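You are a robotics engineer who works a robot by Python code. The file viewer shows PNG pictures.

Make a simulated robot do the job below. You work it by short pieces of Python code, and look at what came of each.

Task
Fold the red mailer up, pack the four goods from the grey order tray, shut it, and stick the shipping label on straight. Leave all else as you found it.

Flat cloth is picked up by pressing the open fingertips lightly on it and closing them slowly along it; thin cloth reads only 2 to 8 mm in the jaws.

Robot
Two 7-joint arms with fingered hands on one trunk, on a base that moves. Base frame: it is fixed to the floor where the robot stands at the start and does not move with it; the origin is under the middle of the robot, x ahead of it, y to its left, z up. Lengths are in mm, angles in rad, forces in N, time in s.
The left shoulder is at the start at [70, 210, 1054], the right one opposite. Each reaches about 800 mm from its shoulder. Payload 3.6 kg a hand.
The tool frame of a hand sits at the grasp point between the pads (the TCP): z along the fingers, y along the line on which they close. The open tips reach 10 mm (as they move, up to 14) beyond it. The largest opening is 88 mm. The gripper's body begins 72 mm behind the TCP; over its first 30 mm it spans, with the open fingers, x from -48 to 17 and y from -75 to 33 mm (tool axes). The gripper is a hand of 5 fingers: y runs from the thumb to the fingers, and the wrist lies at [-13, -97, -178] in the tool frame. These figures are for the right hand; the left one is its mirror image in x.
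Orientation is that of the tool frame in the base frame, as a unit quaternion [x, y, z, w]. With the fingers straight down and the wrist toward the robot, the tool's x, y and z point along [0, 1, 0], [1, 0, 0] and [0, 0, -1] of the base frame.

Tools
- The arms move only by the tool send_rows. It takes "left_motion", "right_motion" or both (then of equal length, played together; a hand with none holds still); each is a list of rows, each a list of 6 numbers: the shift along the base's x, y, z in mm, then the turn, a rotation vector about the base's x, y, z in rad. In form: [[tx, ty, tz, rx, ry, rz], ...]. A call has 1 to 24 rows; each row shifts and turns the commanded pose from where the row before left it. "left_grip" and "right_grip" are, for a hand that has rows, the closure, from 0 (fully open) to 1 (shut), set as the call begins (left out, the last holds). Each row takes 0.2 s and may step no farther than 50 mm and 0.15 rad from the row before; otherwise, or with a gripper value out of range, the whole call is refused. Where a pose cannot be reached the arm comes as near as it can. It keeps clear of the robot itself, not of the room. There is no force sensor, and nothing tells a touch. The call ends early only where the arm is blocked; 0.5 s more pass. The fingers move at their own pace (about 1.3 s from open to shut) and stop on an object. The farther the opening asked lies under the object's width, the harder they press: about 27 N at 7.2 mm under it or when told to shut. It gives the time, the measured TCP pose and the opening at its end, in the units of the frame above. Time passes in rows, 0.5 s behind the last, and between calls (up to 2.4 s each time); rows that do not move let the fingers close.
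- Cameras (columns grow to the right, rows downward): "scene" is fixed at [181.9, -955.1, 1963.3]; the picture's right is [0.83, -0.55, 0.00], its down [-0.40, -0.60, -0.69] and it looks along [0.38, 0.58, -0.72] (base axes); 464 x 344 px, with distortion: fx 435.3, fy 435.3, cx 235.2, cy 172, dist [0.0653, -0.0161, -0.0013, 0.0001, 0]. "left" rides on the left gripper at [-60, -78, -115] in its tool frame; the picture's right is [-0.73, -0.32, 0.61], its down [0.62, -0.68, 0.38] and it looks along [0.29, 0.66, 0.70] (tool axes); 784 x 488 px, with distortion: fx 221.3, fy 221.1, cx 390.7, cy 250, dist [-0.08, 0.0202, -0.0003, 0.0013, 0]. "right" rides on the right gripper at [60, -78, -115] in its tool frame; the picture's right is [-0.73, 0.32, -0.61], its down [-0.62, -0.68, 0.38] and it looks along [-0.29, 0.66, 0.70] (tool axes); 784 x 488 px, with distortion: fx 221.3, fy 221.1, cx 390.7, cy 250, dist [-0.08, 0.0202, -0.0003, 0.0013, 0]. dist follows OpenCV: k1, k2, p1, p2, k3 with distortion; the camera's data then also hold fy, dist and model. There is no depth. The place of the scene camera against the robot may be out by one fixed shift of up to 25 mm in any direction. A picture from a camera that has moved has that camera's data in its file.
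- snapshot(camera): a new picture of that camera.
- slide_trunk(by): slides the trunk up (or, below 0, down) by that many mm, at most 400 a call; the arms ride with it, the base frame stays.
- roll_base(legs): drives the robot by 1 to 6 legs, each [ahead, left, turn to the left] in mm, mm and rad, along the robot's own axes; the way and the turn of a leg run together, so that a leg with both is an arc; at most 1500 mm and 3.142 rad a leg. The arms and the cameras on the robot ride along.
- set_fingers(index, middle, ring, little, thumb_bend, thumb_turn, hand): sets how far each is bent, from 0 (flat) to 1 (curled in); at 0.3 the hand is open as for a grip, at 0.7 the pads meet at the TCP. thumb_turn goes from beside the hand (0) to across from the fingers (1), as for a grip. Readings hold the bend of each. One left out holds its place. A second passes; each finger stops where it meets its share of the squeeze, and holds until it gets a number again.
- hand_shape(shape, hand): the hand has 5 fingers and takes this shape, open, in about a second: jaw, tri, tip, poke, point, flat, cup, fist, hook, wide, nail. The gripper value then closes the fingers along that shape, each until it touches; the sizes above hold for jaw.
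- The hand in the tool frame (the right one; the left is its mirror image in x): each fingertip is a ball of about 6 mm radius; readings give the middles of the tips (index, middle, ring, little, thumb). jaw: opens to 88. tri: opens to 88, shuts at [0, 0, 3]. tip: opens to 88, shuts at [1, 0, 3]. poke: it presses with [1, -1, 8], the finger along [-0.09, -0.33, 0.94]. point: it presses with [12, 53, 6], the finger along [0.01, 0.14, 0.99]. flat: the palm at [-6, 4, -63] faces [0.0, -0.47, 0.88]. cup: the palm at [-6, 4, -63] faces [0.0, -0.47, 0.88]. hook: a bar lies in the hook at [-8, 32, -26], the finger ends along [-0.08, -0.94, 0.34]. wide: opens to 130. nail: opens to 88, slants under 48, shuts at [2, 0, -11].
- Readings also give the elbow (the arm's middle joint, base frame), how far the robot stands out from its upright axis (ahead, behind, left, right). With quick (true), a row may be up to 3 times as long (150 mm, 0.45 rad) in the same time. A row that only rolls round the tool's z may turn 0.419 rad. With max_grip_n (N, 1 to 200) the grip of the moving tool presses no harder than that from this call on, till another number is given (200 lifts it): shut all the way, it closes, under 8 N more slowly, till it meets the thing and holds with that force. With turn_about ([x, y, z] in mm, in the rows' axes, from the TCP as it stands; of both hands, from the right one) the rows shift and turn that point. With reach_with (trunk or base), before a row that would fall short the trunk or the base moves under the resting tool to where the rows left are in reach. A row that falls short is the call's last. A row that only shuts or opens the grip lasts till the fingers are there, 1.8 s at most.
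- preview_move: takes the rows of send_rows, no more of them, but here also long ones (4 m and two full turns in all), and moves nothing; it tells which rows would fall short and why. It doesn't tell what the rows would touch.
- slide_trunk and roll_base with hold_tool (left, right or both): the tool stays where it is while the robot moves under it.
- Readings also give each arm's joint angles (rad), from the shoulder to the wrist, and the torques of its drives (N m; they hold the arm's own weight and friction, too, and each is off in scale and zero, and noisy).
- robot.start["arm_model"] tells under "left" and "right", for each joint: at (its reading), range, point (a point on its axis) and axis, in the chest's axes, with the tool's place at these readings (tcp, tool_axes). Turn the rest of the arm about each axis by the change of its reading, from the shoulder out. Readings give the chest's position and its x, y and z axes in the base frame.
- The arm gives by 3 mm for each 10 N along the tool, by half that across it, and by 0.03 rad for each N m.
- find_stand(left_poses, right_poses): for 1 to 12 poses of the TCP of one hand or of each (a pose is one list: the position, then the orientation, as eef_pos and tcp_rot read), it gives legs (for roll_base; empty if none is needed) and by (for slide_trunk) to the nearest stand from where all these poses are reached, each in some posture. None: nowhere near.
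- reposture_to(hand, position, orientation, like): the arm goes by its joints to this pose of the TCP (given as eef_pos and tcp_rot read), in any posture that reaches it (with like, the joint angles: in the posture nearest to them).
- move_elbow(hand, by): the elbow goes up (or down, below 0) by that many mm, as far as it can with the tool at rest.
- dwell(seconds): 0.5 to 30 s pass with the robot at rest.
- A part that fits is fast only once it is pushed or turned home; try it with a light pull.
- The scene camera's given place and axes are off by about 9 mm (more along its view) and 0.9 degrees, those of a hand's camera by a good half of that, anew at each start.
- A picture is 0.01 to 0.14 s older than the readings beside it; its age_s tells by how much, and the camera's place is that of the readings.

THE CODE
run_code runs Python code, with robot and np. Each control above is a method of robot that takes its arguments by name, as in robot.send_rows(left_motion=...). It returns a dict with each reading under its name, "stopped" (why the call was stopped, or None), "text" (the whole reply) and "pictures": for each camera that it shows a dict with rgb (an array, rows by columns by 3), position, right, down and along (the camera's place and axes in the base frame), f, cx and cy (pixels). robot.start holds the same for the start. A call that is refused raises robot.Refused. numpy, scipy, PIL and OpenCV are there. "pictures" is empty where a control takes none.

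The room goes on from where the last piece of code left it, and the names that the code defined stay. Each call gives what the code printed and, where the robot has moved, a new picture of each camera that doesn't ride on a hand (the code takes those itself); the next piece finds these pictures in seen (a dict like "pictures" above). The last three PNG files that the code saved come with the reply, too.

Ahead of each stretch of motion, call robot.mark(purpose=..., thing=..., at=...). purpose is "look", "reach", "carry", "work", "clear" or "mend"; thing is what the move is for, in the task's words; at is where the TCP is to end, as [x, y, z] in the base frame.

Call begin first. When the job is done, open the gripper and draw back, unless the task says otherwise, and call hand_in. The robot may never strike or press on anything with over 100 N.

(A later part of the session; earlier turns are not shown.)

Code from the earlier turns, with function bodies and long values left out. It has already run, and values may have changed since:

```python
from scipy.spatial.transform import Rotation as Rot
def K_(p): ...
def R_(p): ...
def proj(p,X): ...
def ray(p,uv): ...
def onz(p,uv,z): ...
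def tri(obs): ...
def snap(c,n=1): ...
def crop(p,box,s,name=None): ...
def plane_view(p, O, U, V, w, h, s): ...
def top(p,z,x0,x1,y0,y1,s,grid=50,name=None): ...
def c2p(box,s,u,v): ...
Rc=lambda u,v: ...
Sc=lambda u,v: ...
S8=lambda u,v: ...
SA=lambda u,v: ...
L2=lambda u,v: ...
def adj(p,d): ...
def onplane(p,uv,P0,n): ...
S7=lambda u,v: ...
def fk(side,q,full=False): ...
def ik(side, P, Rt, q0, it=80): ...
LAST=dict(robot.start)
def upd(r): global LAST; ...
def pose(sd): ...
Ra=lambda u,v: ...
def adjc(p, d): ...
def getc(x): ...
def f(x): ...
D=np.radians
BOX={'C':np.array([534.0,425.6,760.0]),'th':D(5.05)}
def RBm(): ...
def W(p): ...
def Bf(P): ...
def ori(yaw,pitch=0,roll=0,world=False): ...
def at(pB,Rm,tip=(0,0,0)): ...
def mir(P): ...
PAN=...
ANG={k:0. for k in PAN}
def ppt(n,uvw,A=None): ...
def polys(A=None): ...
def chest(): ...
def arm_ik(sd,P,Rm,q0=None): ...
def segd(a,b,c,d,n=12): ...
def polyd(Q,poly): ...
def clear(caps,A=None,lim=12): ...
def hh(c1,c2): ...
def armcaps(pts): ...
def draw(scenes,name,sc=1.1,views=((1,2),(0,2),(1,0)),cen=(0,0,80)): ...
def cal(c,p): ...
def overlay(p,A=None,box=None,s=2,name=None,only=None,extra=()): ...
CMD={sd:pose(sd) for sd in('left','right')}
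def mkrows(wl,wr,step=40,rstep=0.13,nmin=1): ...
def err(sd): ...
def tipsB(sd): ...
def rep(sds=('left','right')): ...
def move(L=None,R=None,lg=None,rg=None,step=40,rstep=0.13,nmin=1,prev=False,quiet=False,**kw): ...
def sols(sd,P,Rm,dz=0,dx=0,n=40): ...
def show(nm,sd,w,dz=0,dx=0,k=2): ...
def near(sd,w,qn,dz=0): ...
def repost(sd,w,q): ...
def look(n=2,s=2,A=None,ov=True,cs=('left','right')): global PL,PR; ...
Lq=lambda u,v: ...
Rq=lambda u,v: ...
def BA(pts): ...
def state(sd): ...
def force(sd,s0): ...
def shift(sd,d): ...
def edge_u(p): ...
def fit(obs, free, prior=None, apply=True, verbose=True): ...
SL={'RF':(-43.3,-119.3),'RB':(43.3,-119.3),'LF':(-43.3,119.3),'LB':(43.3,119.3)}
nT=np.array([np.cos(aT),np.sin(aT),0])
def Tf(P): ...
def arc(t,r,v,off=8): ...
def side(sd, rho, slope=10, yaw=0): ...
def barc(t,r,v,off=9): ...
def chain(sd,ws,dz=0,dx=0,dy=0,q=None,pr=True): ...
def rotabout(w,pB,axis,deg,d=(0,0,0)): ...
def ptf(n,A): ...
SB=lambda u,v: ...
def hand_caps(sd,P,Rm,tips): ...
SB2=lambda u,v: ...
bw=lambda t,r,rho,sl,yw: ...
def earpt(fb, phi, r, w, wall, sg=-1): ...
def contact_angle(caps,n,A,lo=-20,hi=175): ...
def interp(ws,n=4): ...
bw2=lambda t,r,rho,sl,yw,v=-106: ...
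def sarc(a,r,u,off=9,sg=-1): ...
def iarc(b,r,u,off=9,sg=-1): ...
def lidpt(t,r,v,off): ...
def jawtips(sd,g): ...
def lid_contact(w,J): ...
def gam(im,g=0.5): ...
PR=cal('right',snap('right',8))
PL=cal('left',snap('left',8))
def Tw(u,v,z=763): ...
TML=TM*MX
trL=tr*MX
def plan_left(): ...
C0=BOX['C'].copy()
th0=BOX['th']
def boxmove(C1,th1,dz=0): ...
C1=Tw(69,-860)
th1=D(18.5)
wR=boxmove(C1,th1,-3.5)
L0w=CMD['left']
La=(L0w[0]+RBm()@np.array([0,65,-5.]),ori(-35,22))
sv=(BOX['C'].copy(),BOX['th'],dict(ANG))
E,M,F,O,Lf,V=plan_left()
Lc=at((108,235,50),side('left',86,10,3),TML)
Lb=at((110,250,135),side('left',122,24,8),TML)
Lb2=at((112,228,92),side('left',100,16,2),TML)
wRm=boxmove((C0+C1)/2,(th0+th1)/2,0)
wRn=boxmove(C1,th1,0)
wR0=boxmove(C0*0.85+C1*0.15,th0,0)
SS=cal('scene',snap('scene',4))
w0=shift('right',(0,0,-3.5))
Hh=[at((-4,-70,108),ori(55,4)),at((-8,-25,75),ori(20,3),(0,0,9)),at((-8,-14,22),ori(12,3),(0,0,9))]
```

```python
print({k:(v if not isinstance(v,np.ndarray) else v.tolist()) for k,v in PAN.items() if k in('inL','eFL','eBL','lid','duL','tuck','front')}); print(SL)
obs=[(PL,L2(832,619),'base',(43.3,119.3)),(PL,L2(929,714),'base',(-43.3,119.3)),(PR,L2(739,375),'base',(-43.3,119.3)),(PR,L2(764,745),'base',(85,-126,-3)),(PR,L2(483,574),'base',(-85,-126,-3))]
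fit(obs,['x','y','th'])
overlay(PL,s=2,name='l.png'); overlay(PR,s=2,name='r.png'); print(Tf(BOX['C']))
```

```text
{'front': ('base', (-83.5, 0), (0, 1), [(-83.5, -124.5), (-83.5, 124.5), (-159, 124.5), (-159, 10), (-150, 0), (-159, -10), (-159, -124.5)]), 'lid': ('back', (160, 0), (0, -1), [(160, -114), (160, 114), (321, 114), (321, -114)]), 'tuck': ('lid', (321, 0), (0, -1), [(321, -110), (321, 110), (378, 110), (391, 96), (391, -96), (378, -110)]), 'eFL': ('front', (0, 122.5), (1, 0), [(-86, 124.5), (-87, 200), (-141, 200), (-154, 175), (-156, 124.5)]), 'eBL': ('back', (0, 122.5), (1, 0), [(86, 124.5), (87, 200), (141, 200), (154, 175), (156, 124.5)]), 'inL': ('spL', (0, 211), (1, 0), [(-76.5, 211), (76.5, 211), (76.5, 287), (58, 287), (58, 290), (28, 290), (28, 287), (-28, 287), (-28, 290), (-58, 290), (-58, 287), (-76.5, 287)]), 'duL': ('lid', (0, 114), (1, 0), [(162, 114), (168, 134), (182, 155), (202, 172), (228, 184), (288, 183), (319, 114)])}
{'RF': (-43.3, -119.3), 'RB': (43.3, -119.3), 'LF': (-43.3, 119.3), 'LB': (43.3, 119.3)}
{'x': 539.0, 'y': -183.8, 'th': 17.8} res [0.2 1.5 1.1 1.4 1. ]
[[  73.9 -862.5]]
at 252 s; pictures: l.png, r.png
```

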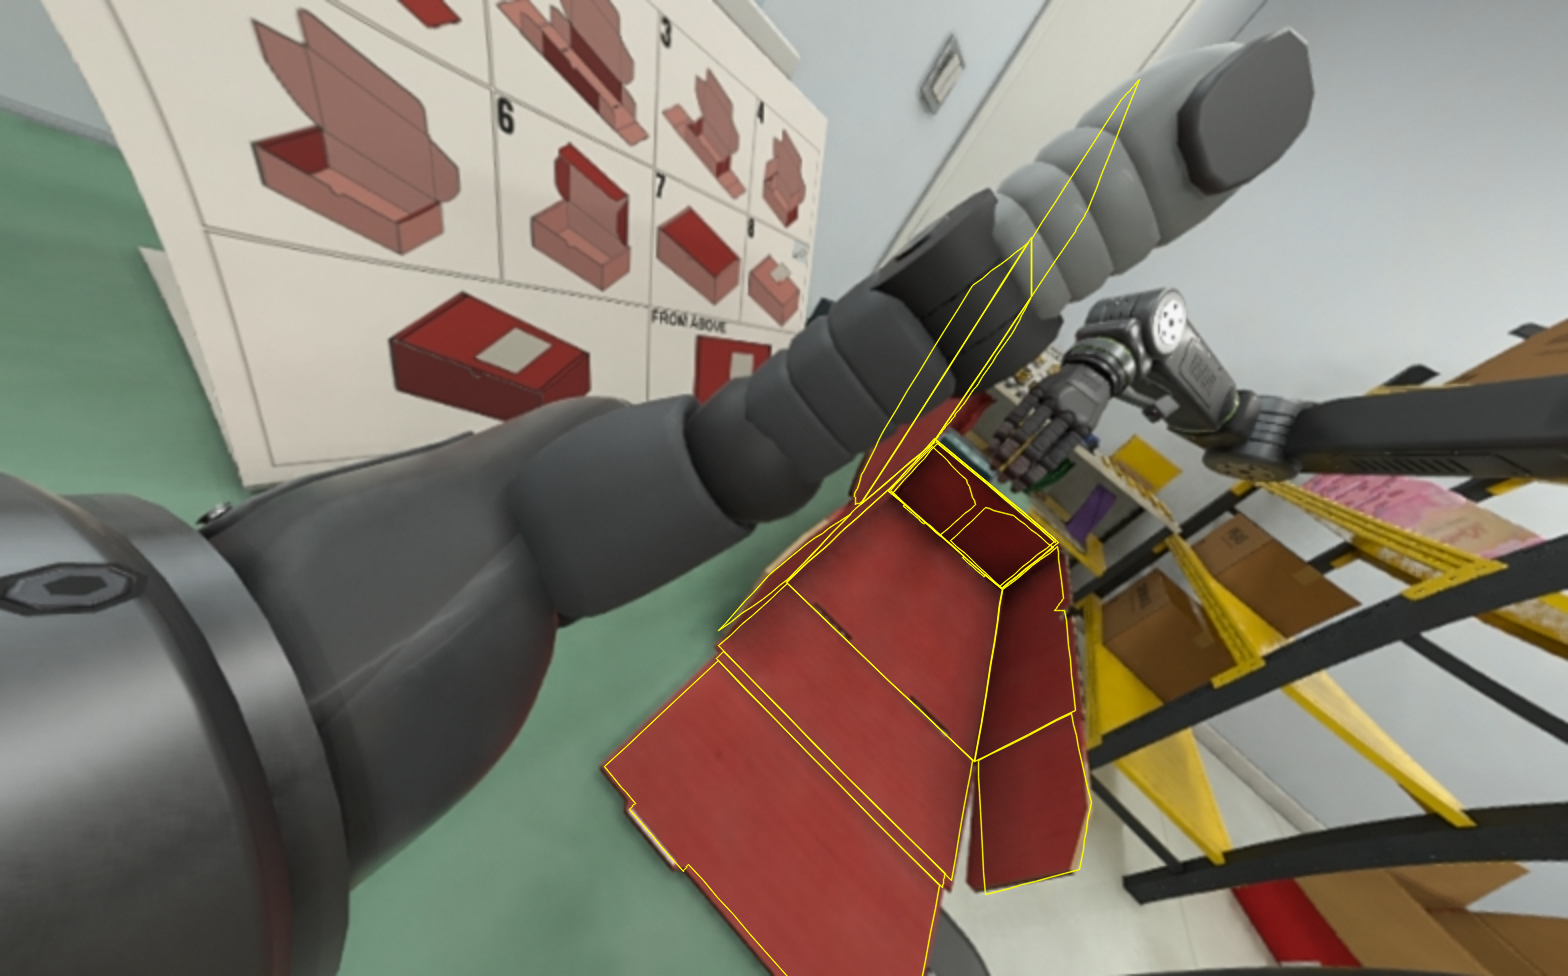

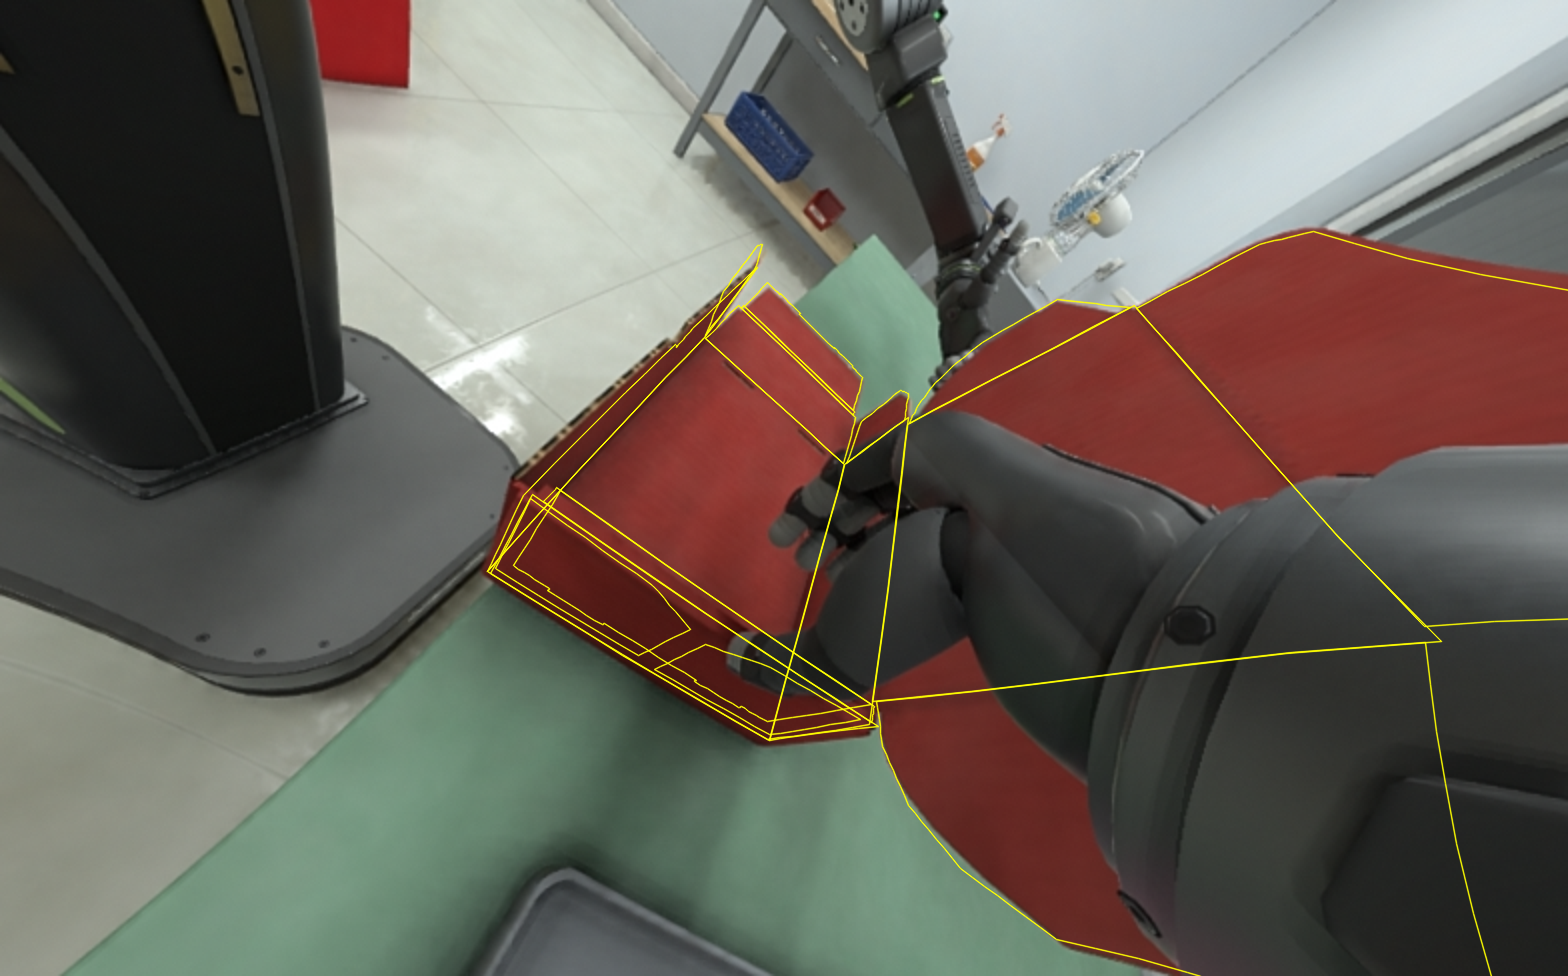

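```python
E,M,F,O,Lf,V=plan_left()
Hh=[at((-4,-70,106),ori(58,4)),at((-6,-30,70),ori(32,2),(0,0,10)),at((-6,-20,18),ori(26,0),(0,0,10))]
Hp=at((-6,-20,0),ori(26,0),(0,0,10))
chain('right',Hh+[Hp])
cR=hand_caps('right',*Hp,jawtips('right',0.7))
print(clear(cR,lim=20))
Lc=at((108,200,52),side('left',88,11,0),TML)
out=chain('left',[Lc]+E+M+F,pr=False); print([round(o[3],2) for o in out],[round(o[1],1) for o in out])
for nm,ws in (('E',E),('M',M),('F',F)):
    print(nm,[hh(cR,hand_caps('left',*w,trL)) for w in ws])
for w in interp([CMD['left'],Lc,E[0]],3): print(Bf(w[0]+w[1]@TML).round(),clear(hand_caps('left',*w,trL),lim=12))
```

```text
[ 0.48  0.88 -0.91  2.2   0.95 -0.97 -0.06] err 0.1 0.0 mg 0.31 elb [ -122. -1279.] 1023.0 wr [   40. -1036.] 1040.0
[ 0.33  0.64 -0.94  2.24  0.34 -1.23  0.51] err 0.0 0.0 mg 0.18 elb [ -136. -1221.] 963.0 wr [  -3. -966.] 1017.0
[ 0.26  0.55 -0.97  2.1   0.18 -1.19  0.58] err 0.1 0.0 mg 0.22 elb [ -151. -1198.] 944.0 wr [  -6. -945.] 969.0
[ 0.24  0.55 -0.98  2.04  0.16 -1.14  0.59] err 0.0 0.0 mg 0.28 elb [ -156. -1196.] 941.0 wr [  -6. -944.] 951.0
{('t0', 'base'): 0, ('t1', 'base'): -1, ('t2', 'base'): 2, ('t3', 'base'): 14, ('t4', 'base'): -1, ('t0', 'table'): 3, ('t1', 'table'): 2, ('t2', 'table'): 5, ('t3', 'table'): 17, ('t4', 'table'): 2}
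[np.float64(0.0), np.float64(0.12), np.float64(0.24), np.float64(0.43), np.float64(0.51), np.float64(0.55), np.float64(0.59), np.float64(0.61), np.float64(0.56), np.float64(0.48), np.float64(0.35), np.float64(0.26), np.float64(0.23), np.float64(0.3), np.float64(0.42), np.float64(0.45), np.float64(0.52), np.float64(0.61), np.float64(0.67), np.float64(0.69)] [np.float64(0.0), np.float64(0.0), np.float64(0.1), np.float64(0.1), np.float64(0.1), np.float64(0.1), np.float64(0.0), np.float64(0.0), np.float64(0.0), np.float64(0.1), np.float64(0.0), np.float64(0.1), np.float64(0.0), np.float64(0.0), np.float64(0.0), np.float64(0.1), np.float64(0.0), np.float64(0.0), np.float64(0.0), np.float64(0.0)]
E [(177, 'f0', 't0'), (164, 'f0', 't0'), (144, 'f0', 't0'), (117, 'f0', 't0'), (89, 'f0', 't0'), (73, 'f0', 't0'), (67, 'f0', 't0')]
M [(91, 'f0', 't0'), (141, 'f0', 't0'), (203, 'cam', 't0'), (204, 'cam', 't0'), (180, 'cam', 't0')]
F [(160, 'cam', 't0'), (163, 'cam', 't0'), (156, 'cam', 't0'), (125, 'palm', 't0'), (98, 'palm', 't0'), (87, 'palm', 't0'), (84, 'palm', 't0')]
[106. 222.  79.] {}
[107. 211.  65.] {}
[108. 200.  52.] {}
[106. 192.  49.] {}
[105. 184.  47.] {}
[103. 176.  44.] {('t0', 'eBL'): 11}
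at 252 s; pictures: none, as the robot has not moved
```

```python
Lc1=at((108,212,72),side('left',94,16,-2),TML); Lc2=at((106,194,54),side('left',88,13,-2),TML)
Lc3=at((104,182,46),side('left',86,11,1),TML)
print([round(o[3],2) for o in chain('left',[Lc1,Lc2,Lc3,E[0]],pr=False)])
robot.mark(purpose='reach',thing='red mailer',at=Hp[0].round().tolist())
move(L=[Lc1,Lc2,Lc3],R=Hh,rg=0.72,max_grip_n=27)
sR=state('right')
move(L=[E[0]],R=[at((-6,-20,-9),ori(26,0),(0,0,10))],nmin=3)
print(force('right',sR),tipsB('right'),LAST['right_fingertips'])
look(2,2)
```

```text
[np.float64(0.02), np.float64(0.01), np.float64(0.07), np.float64(0.11)]
left B [ 72.9 205.1  61.4] err [-0.2 -1.4 -0.7] [0.  0.2 0.1] open 125.8 q [0.431, 0.712, -0.733, 1.018, 2.409, -1.306, -0.347]
right B [ -4.4 -20.4  29.3] err [ 1.6 -0.4  1.3] [0.1 0.1 0.3] open 25.5 q [0.243, 0.539, -0.949, 2.094, 0.188, -1.197, 0.555]
left B [ 72.2 197.3  60. ] err [ 0.8 -2.1  0.3] [-0.1 -0.1 -0.1] open 125.8 q [0.4, 0.705, -0.714, 1.044, 2.424, -1.264, -0.354]
right B [ -5.  -20.8  10.4] err [ 1.  -0.8  9.4] [0.2 0.  0.3] open 27.6 q [0.225, 0.531, -0.956, 2.028, 0.171, -1.131, 0.55]
(array([-1.8, -2.9, 19.7]), array([  1.6,  -0.7, -21.6])) [[  8.7  -9.1   7.2]
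 [ 15.9 -21.5   6.8]
 [ 22.5 -32.3  10.5]
 [ 29.  -43.7  20.2]
 [-21.5 -29.7   8.3]] [[4.4, 17.5, 3.2], [-9.9, 18.4, 3.6], [-22.5, 19.6, -0.1], [-35.6, 20.4, -9.9], [-0.6, -18.7, 2.1]]
at 257 s; pictures: scene, l.png, r.png
```

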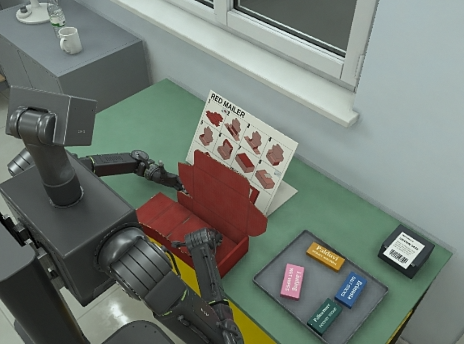

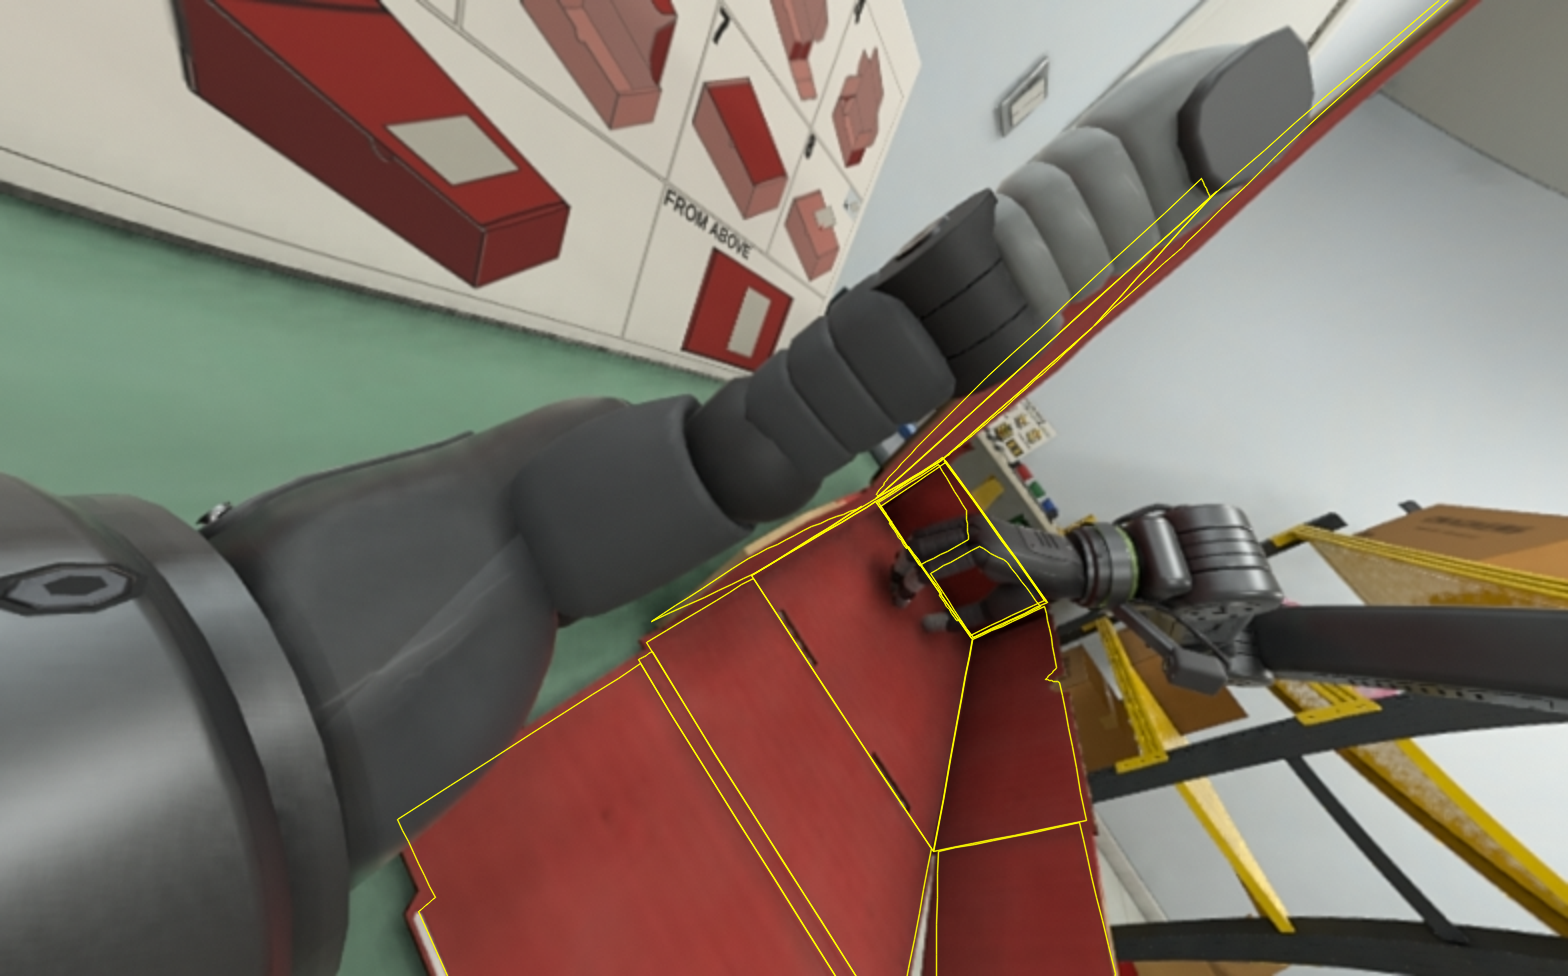

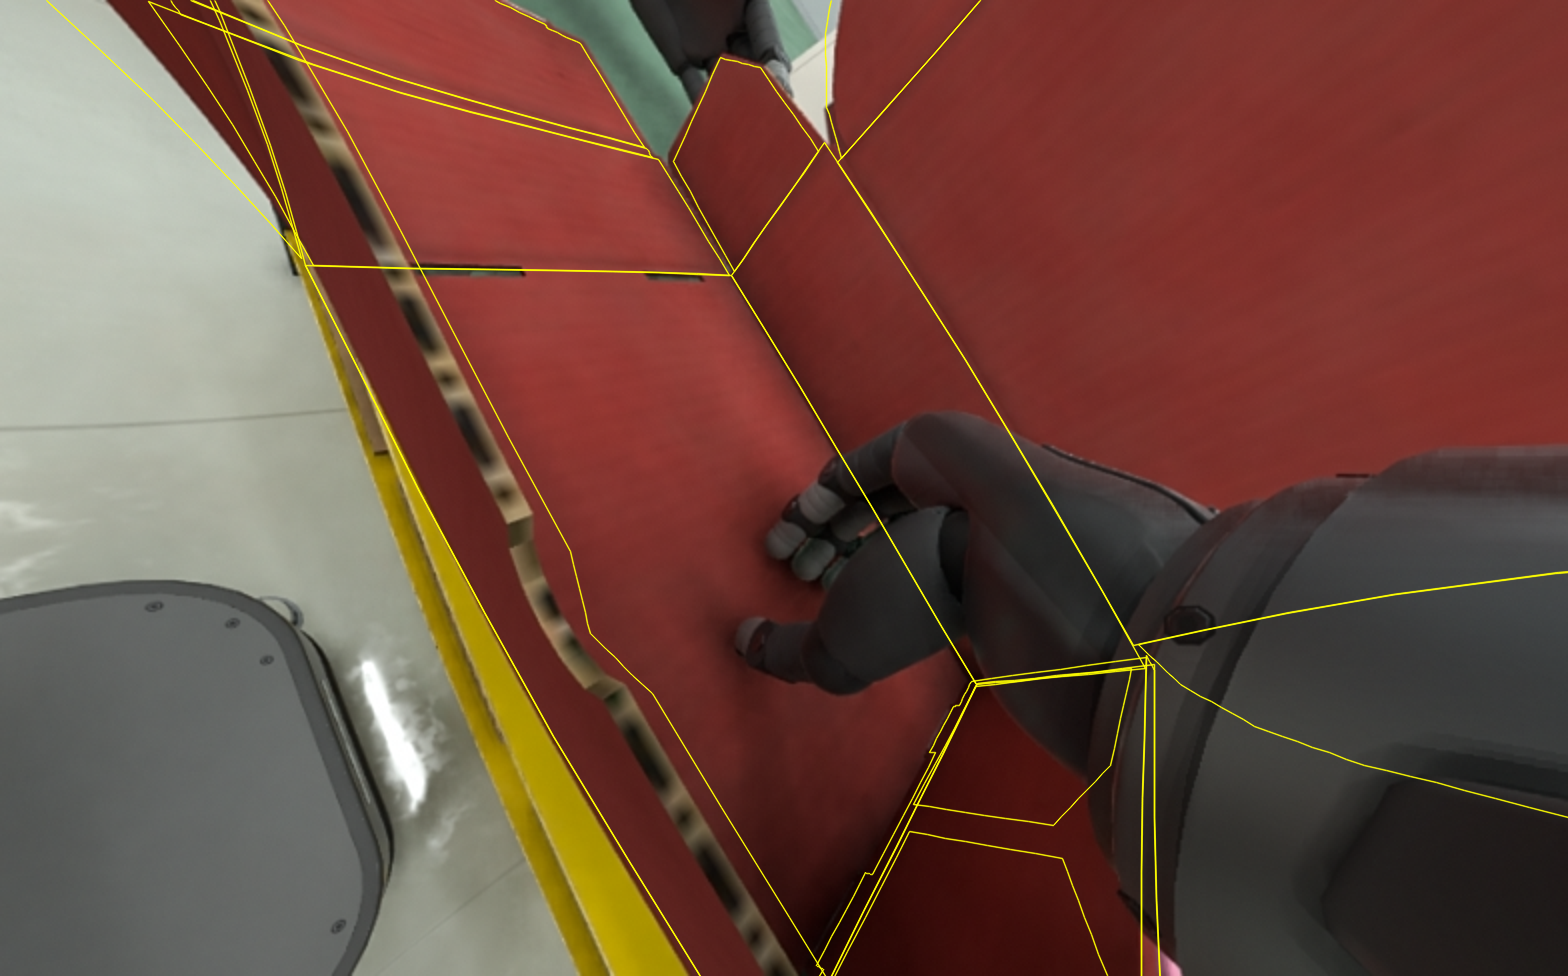

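```python
robot.mark(purpose='work',thing='left back ear of the red mailer',at=E[-1][0].round().tolist())
eb=[(30,55,44,91,87,10,5),(60,55,44,91,88,10,10),(90,55,44,90,90,10,18),(120,55,44,89,90,10,26),(140,56,44,88,90,10,31),(158,57,44,87,90,10,35)]
E2=[at(earpt(1,p,r,w,wl,1),side('left',rho,sl,yw),TML) for p,r,w,wl,rho,sl,yw in eb]
sL=state('left')
move(L=E2,step=22)
print(tipsB('left'),force('right',sR))
ANG['eBL']=158; ANG['front']=85
look(2,2)
```

```text
left B [17.  73.7 58.7] err [ 1.1 -2.5  1.1] [ 0.   0.2 -0.2] open 125.8 q [-0.124, 0.634, -0.597, 1.773, 2.33, -0.262, -0.368]
[[ 57.9  68.4  59. ]
 [ 57.7  69.1  43.8]
 [ 59.   75.4  31.6]
 [ 61.8  93.6  19. ]
 [ -8.9 136.4 161.5]] (array([ 1. , -0.7, 20.5]), array([  3.1,   0.2, -19.3]))
at 261 s; pictures: scene, l.png, r.png
```

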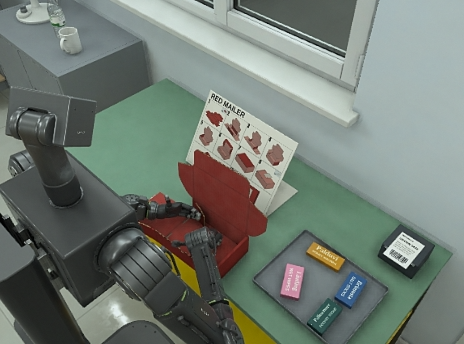

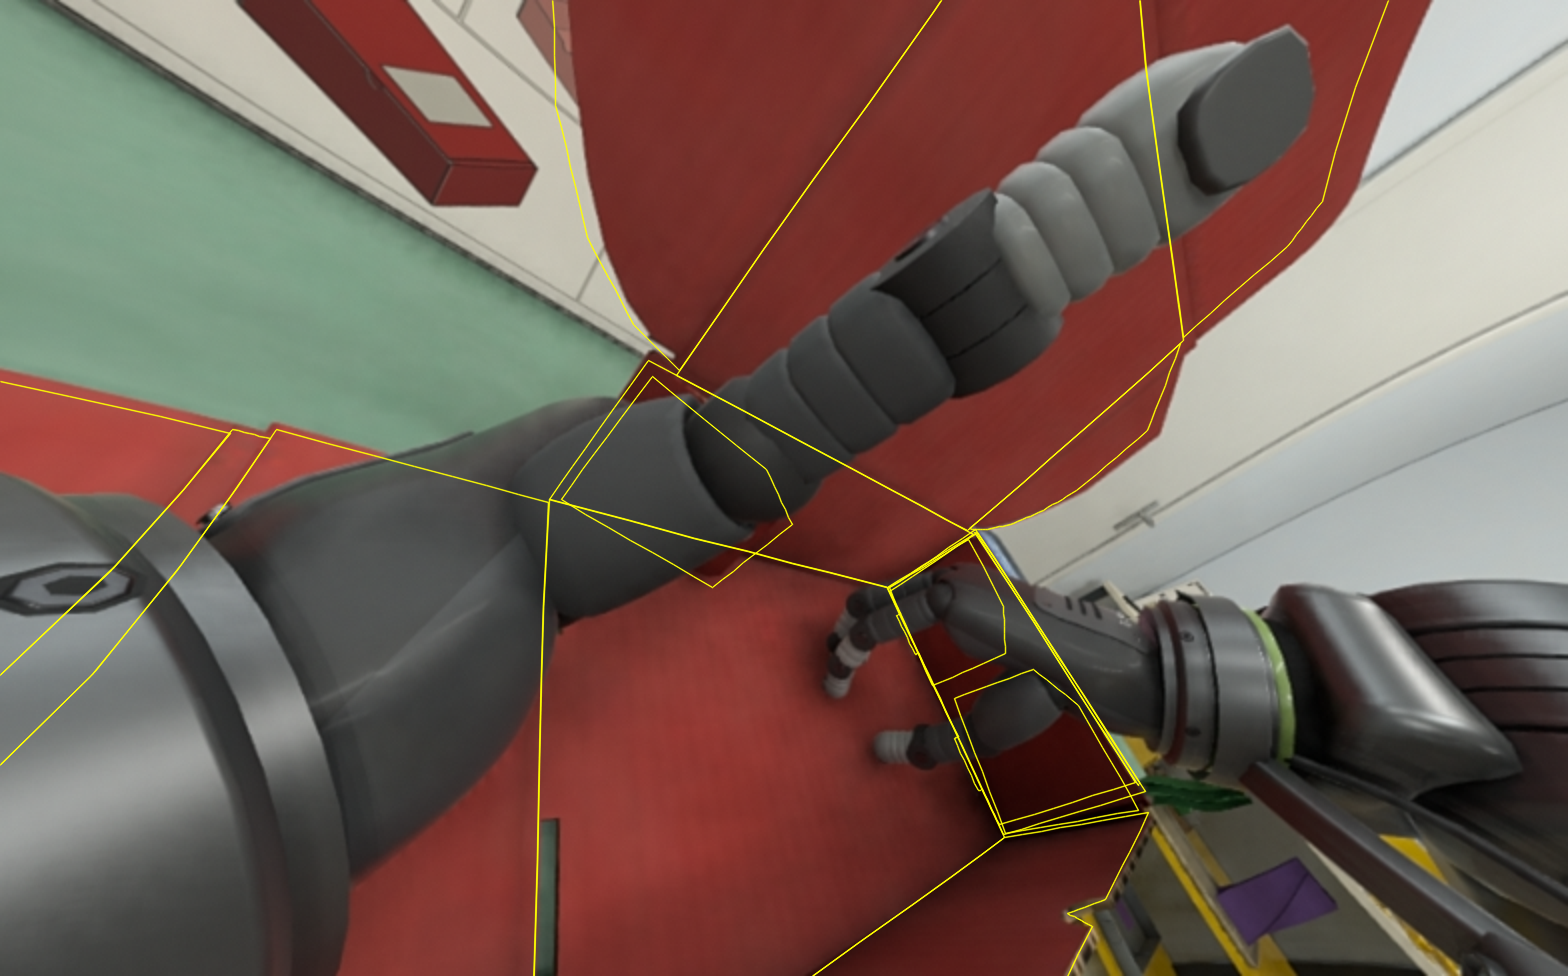

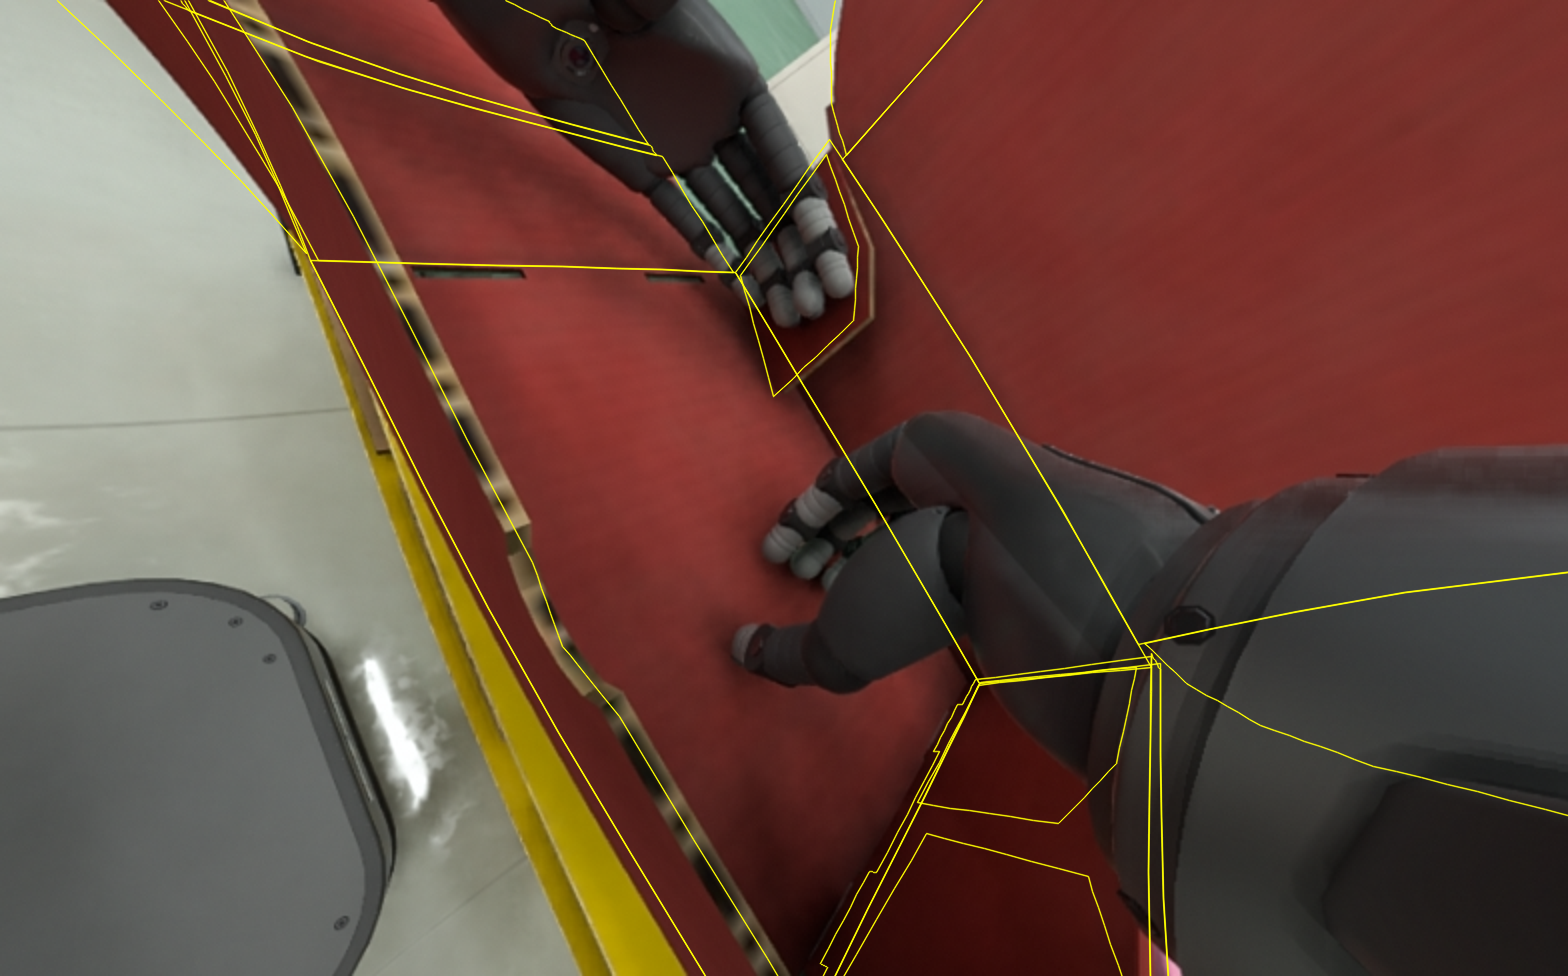

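```python
fit([(PR,L2(872,247),'eBL',(154,175)),(PR,L2(873,318),'eBL',(141,200)),(PR,L2(828,146),'back',(159,124))],['eBL','back'],apply=False)
robot.mark(purpose='reach',thing='left front ear of the red mailer',at=M[-1][0].round().tolist())
move(L=M,step=32)
ANG['eBL']=92
look(2,2)
```

```text
{'eBL': 161.8, 'back': 88.3} res [0.6 1.5 3.5]
left B [-167.7  196.4   53.9] err [-1.4 -3.3 -1.2] [ 0.2 -0.4 -0.1] open 125.8 q [-0.918, 0.559, 0.012, 1.918, 2.429, -0.78, -0.724]
at 264 s; pictures: scene, l.png, r.png
```

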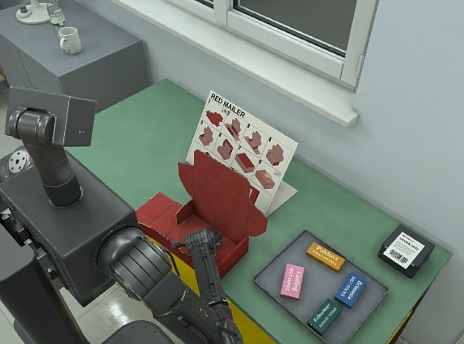

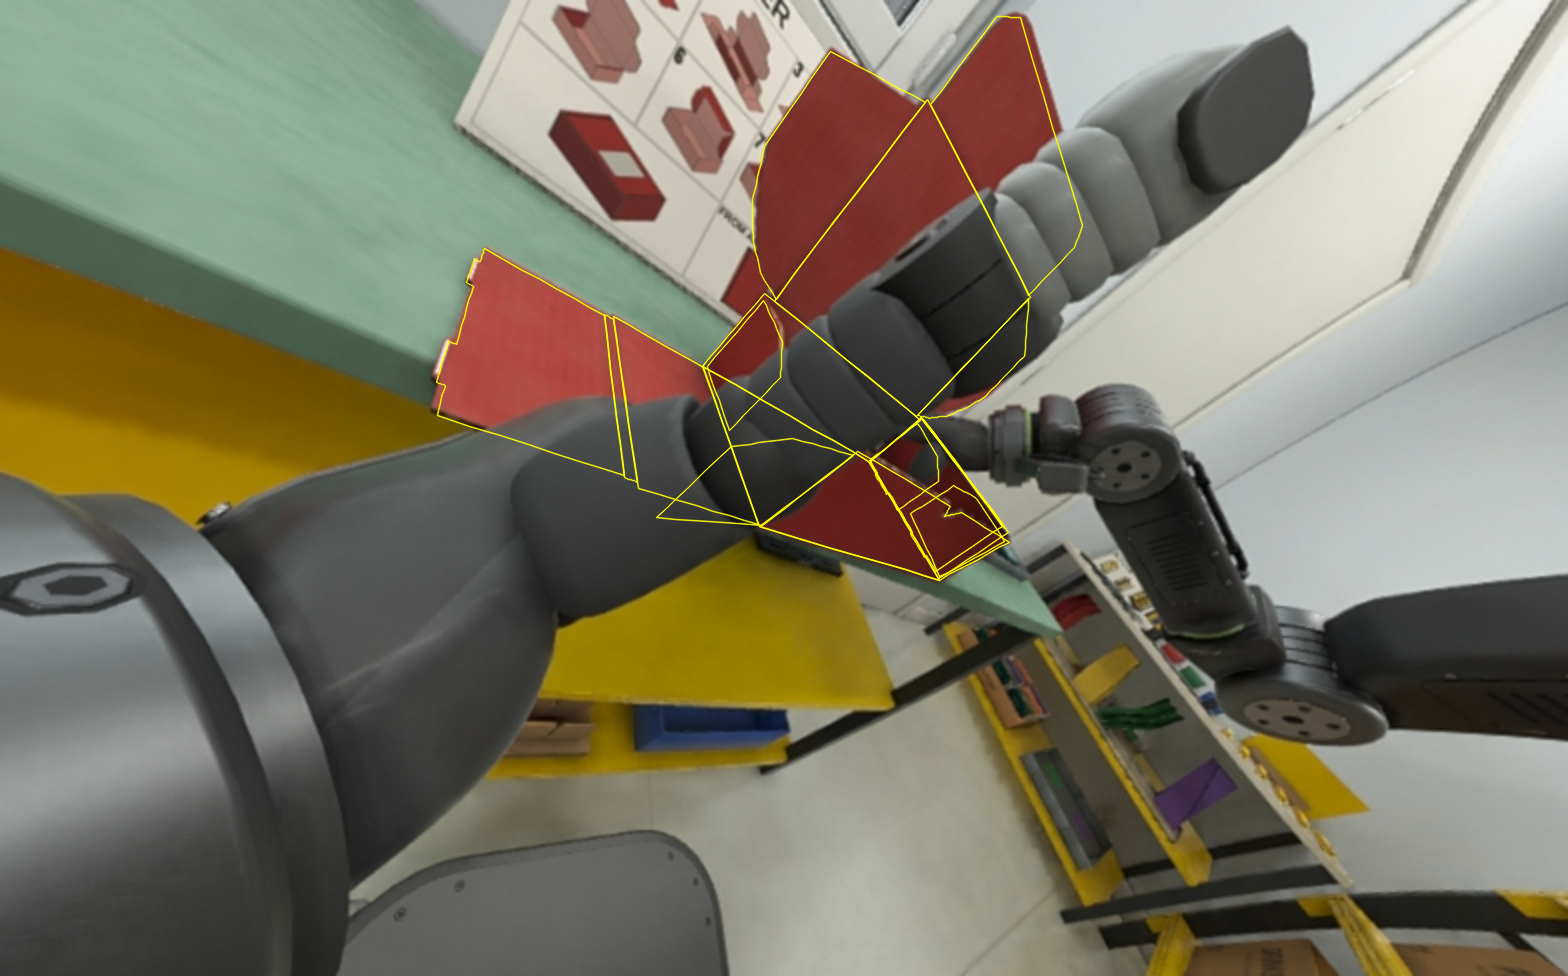

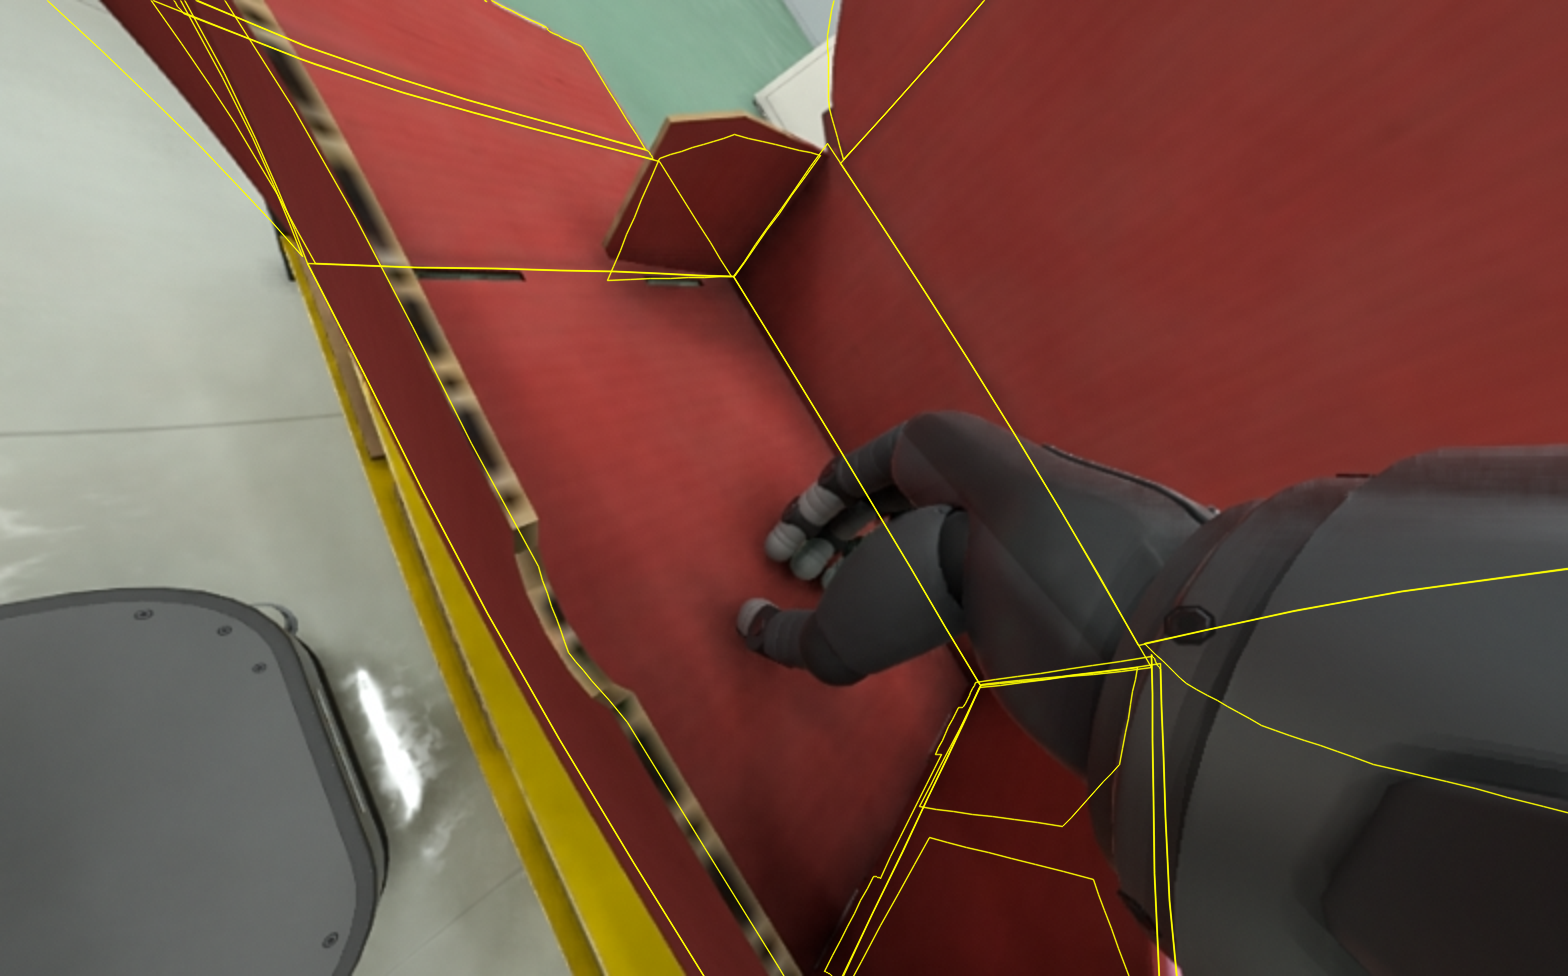

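```python
fit([(PR,L2(670,121),'eBL',(141,200)),(PR,L2(742,118),'eBL',(154,175)),(PR,L2(609,256),'eBL',(87,200)),(PR,L2(828,146),'back',(159,124)),(PR,L2(674,283),'base',(43.3,119.3)),(PR,L2(469,274),'base',(-43.3,119.3)),(PL,L2(485,249),'inL',(76.5,287)),(PL,L2(433,411),'inL',(-76.5,287))],['eBL','back','x','y','th'])
print(force('right',sR),LAST['right_fingertips'],tipsB('right'),tipsB('left'))
# table edge from the left picture
for px in [(0,178),(200,280),(425,385)]: 
    P=onz(PL,L2(*px),760); print(Tf(P),Bf(P).round())
for px in [(0,245),(200,320),(430,402)]:
    P=onplane(PL,L2(*px),Tw(0,0),nT); print(P.round())
```

```text
{'eBL': 88.6, 'back': 87.4, 'x': 535.5, 'y': -183.7, 'th': 17.0} res [2.9 1.5 2.7 2.6 1.  1.  1.  1.6]
(array([ 1.9,  1.2, 15. ]), array([  2.6,   0.4, -21.8])) [[4.7, 17.3, 3.0], [-9.0, 18.0, 3.4], [-22.5, 19.6, -0.1], [-35.6, 20.4, -9.9], [2.3, -14.0, 0.5]] [[ 12.9  -7.3   6.9]
 [ 19.8 -19.1   6.5]
 [ 27.3 -30.5   9.9]
 [ 33.9 -41.9  19.7]
 [-13.9 -23.7   9.1]] [[-126.1  187.    55. ]
 [-126.8  189.7   40.9]
 [-124.3  193.7   27.6]
 [-121.   211.6   14.8]
 [-193.5  257.6  155.5]]
[[   1.  -486.5]] [[-37. 380.  -3.]]
[[  -7.  -516.1]] [[-48. 351.  -3.]]
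[[ -13.1 -576.9]] [[-59. 291.  -3.]]
[[388. 170. 739.]]
[[394. 142. 739.]]
[[408.  77. 742.]]
at 264 s; pictures: none, as the robot has not moved
```

```python
edge=[Tw(0,v,760) for v in range(-640,-470,20)]+[Tw(0,v,740) for v in range(-640,-470,20)]
overlay(PL,box=(0,60,320,260),s=5,name='a.png',only=['inL'],extra=edge);
```

```text
at 264 s; pictures: a.png
```

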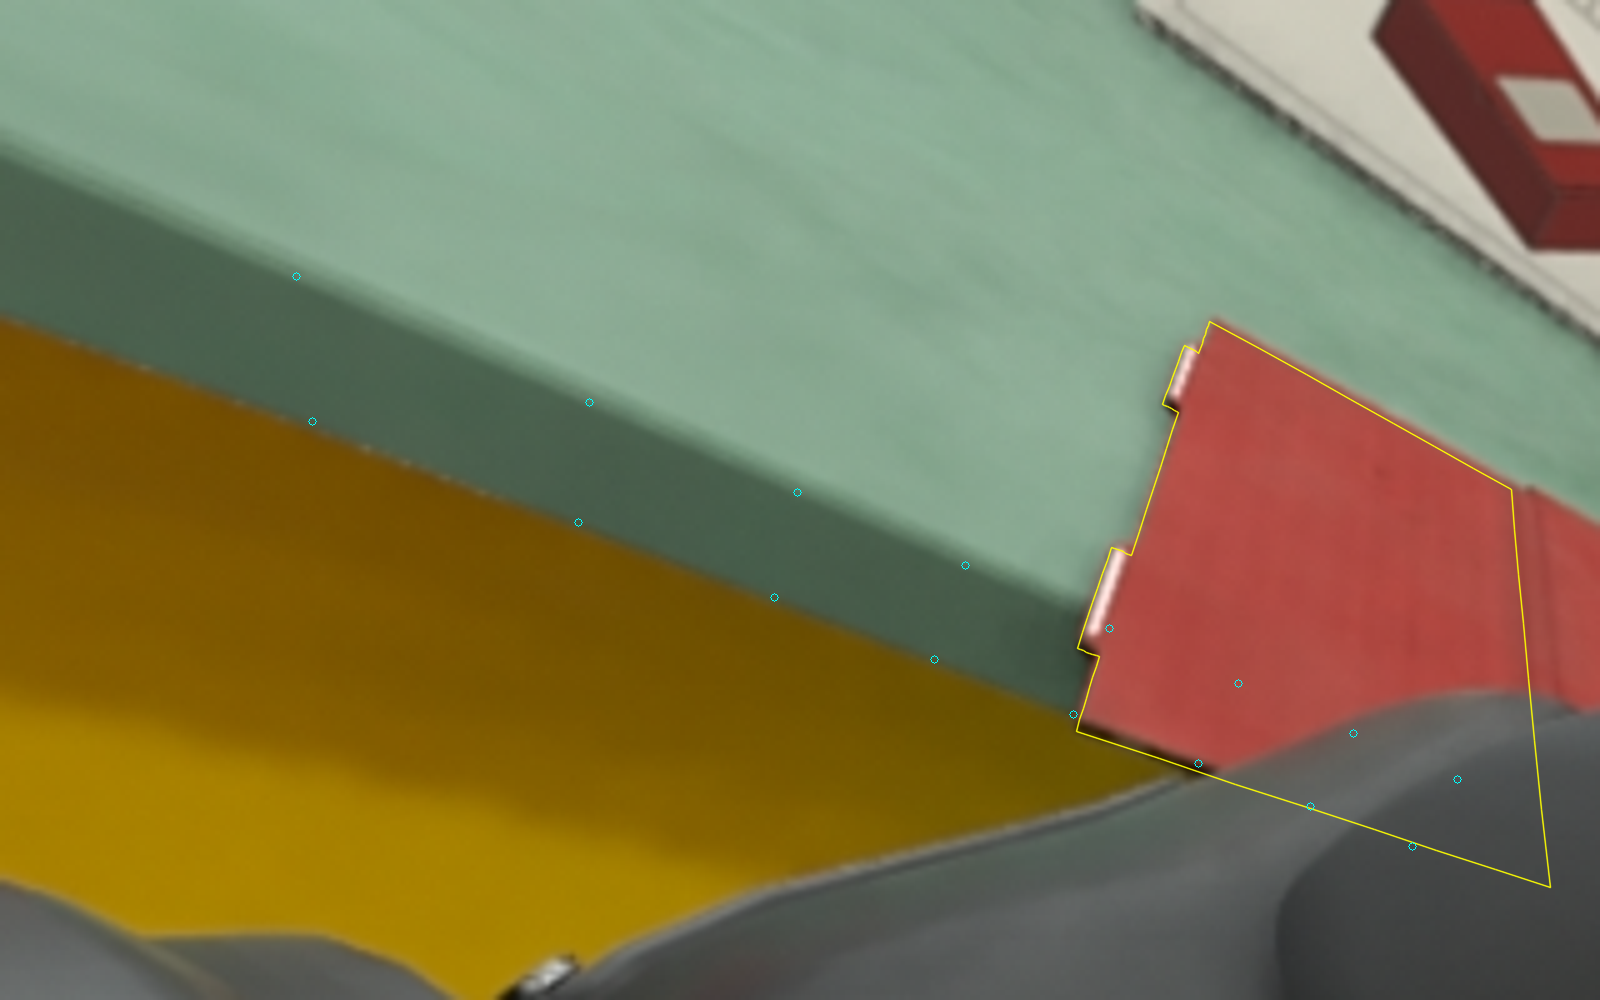

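```python
ef=[(-8,55,40,86,90,11,33),(20,55,40,88,90,11,31),(55,55,40,89,88,12,26),(90,55,39,88,85,14,17),(120,56,38,86,80,16,8),(140,57,37,85,77,17,2),(158,58,37,84,75,18,0)]
F2=[at(earpt(-1,p,r,w,wl,1),side('left',rho,sl,yw),TML) for p,r,w,wl,rho,sl,yw in ef]
robot.mark(purpose='work',thing='left front ear of the red mailer',at=F2[-1][0].round().tolist())
hp=shift('right',(0,0,-3))
move(L=F2,R=[hp]*len(F2),step=22)
print(tipsB('left'),force('right',sR),LAST['right_fingertips'])
ANG['eFL']=160
look(2,2)
```

```text
left B [-84.8  91.9  62.2] err [ 0.3 -1.4  0.8] [-0.1  0.1  0. ] open 124.7 q [-0.019, 0.836, -0.717, 1.817, 2.073, -0.754, 0.108]
right B [ -0.6 -19.    8.3] err [ 1.8  2.3 10.3] [ 0.4 -0.   0.3] open 26.4 q [0.225, 0.527, -0.956, 2.026, 0.171, -1.124, 0.55]
[[-55.6  67.3  51.8]
 [-57.   70.7  37.7]
 [-56.4  75.8  24.4]
 [-48.   91.5  11. ]
 [-47.7 145.8 166.6]] (array([ 1.2,  2.6, 23.9]), array([  2.2,   1.9, -21. ])) [[5.3, 17.6, 3.2], [-9.0, 18.0, 3.4], [-22.5, 19.6, -0.1], [-35.6, 20.4, -9.9], [-0.9, -19.1, 2.3]]
at 267 s; pictures: scene, l.png, r.png
```

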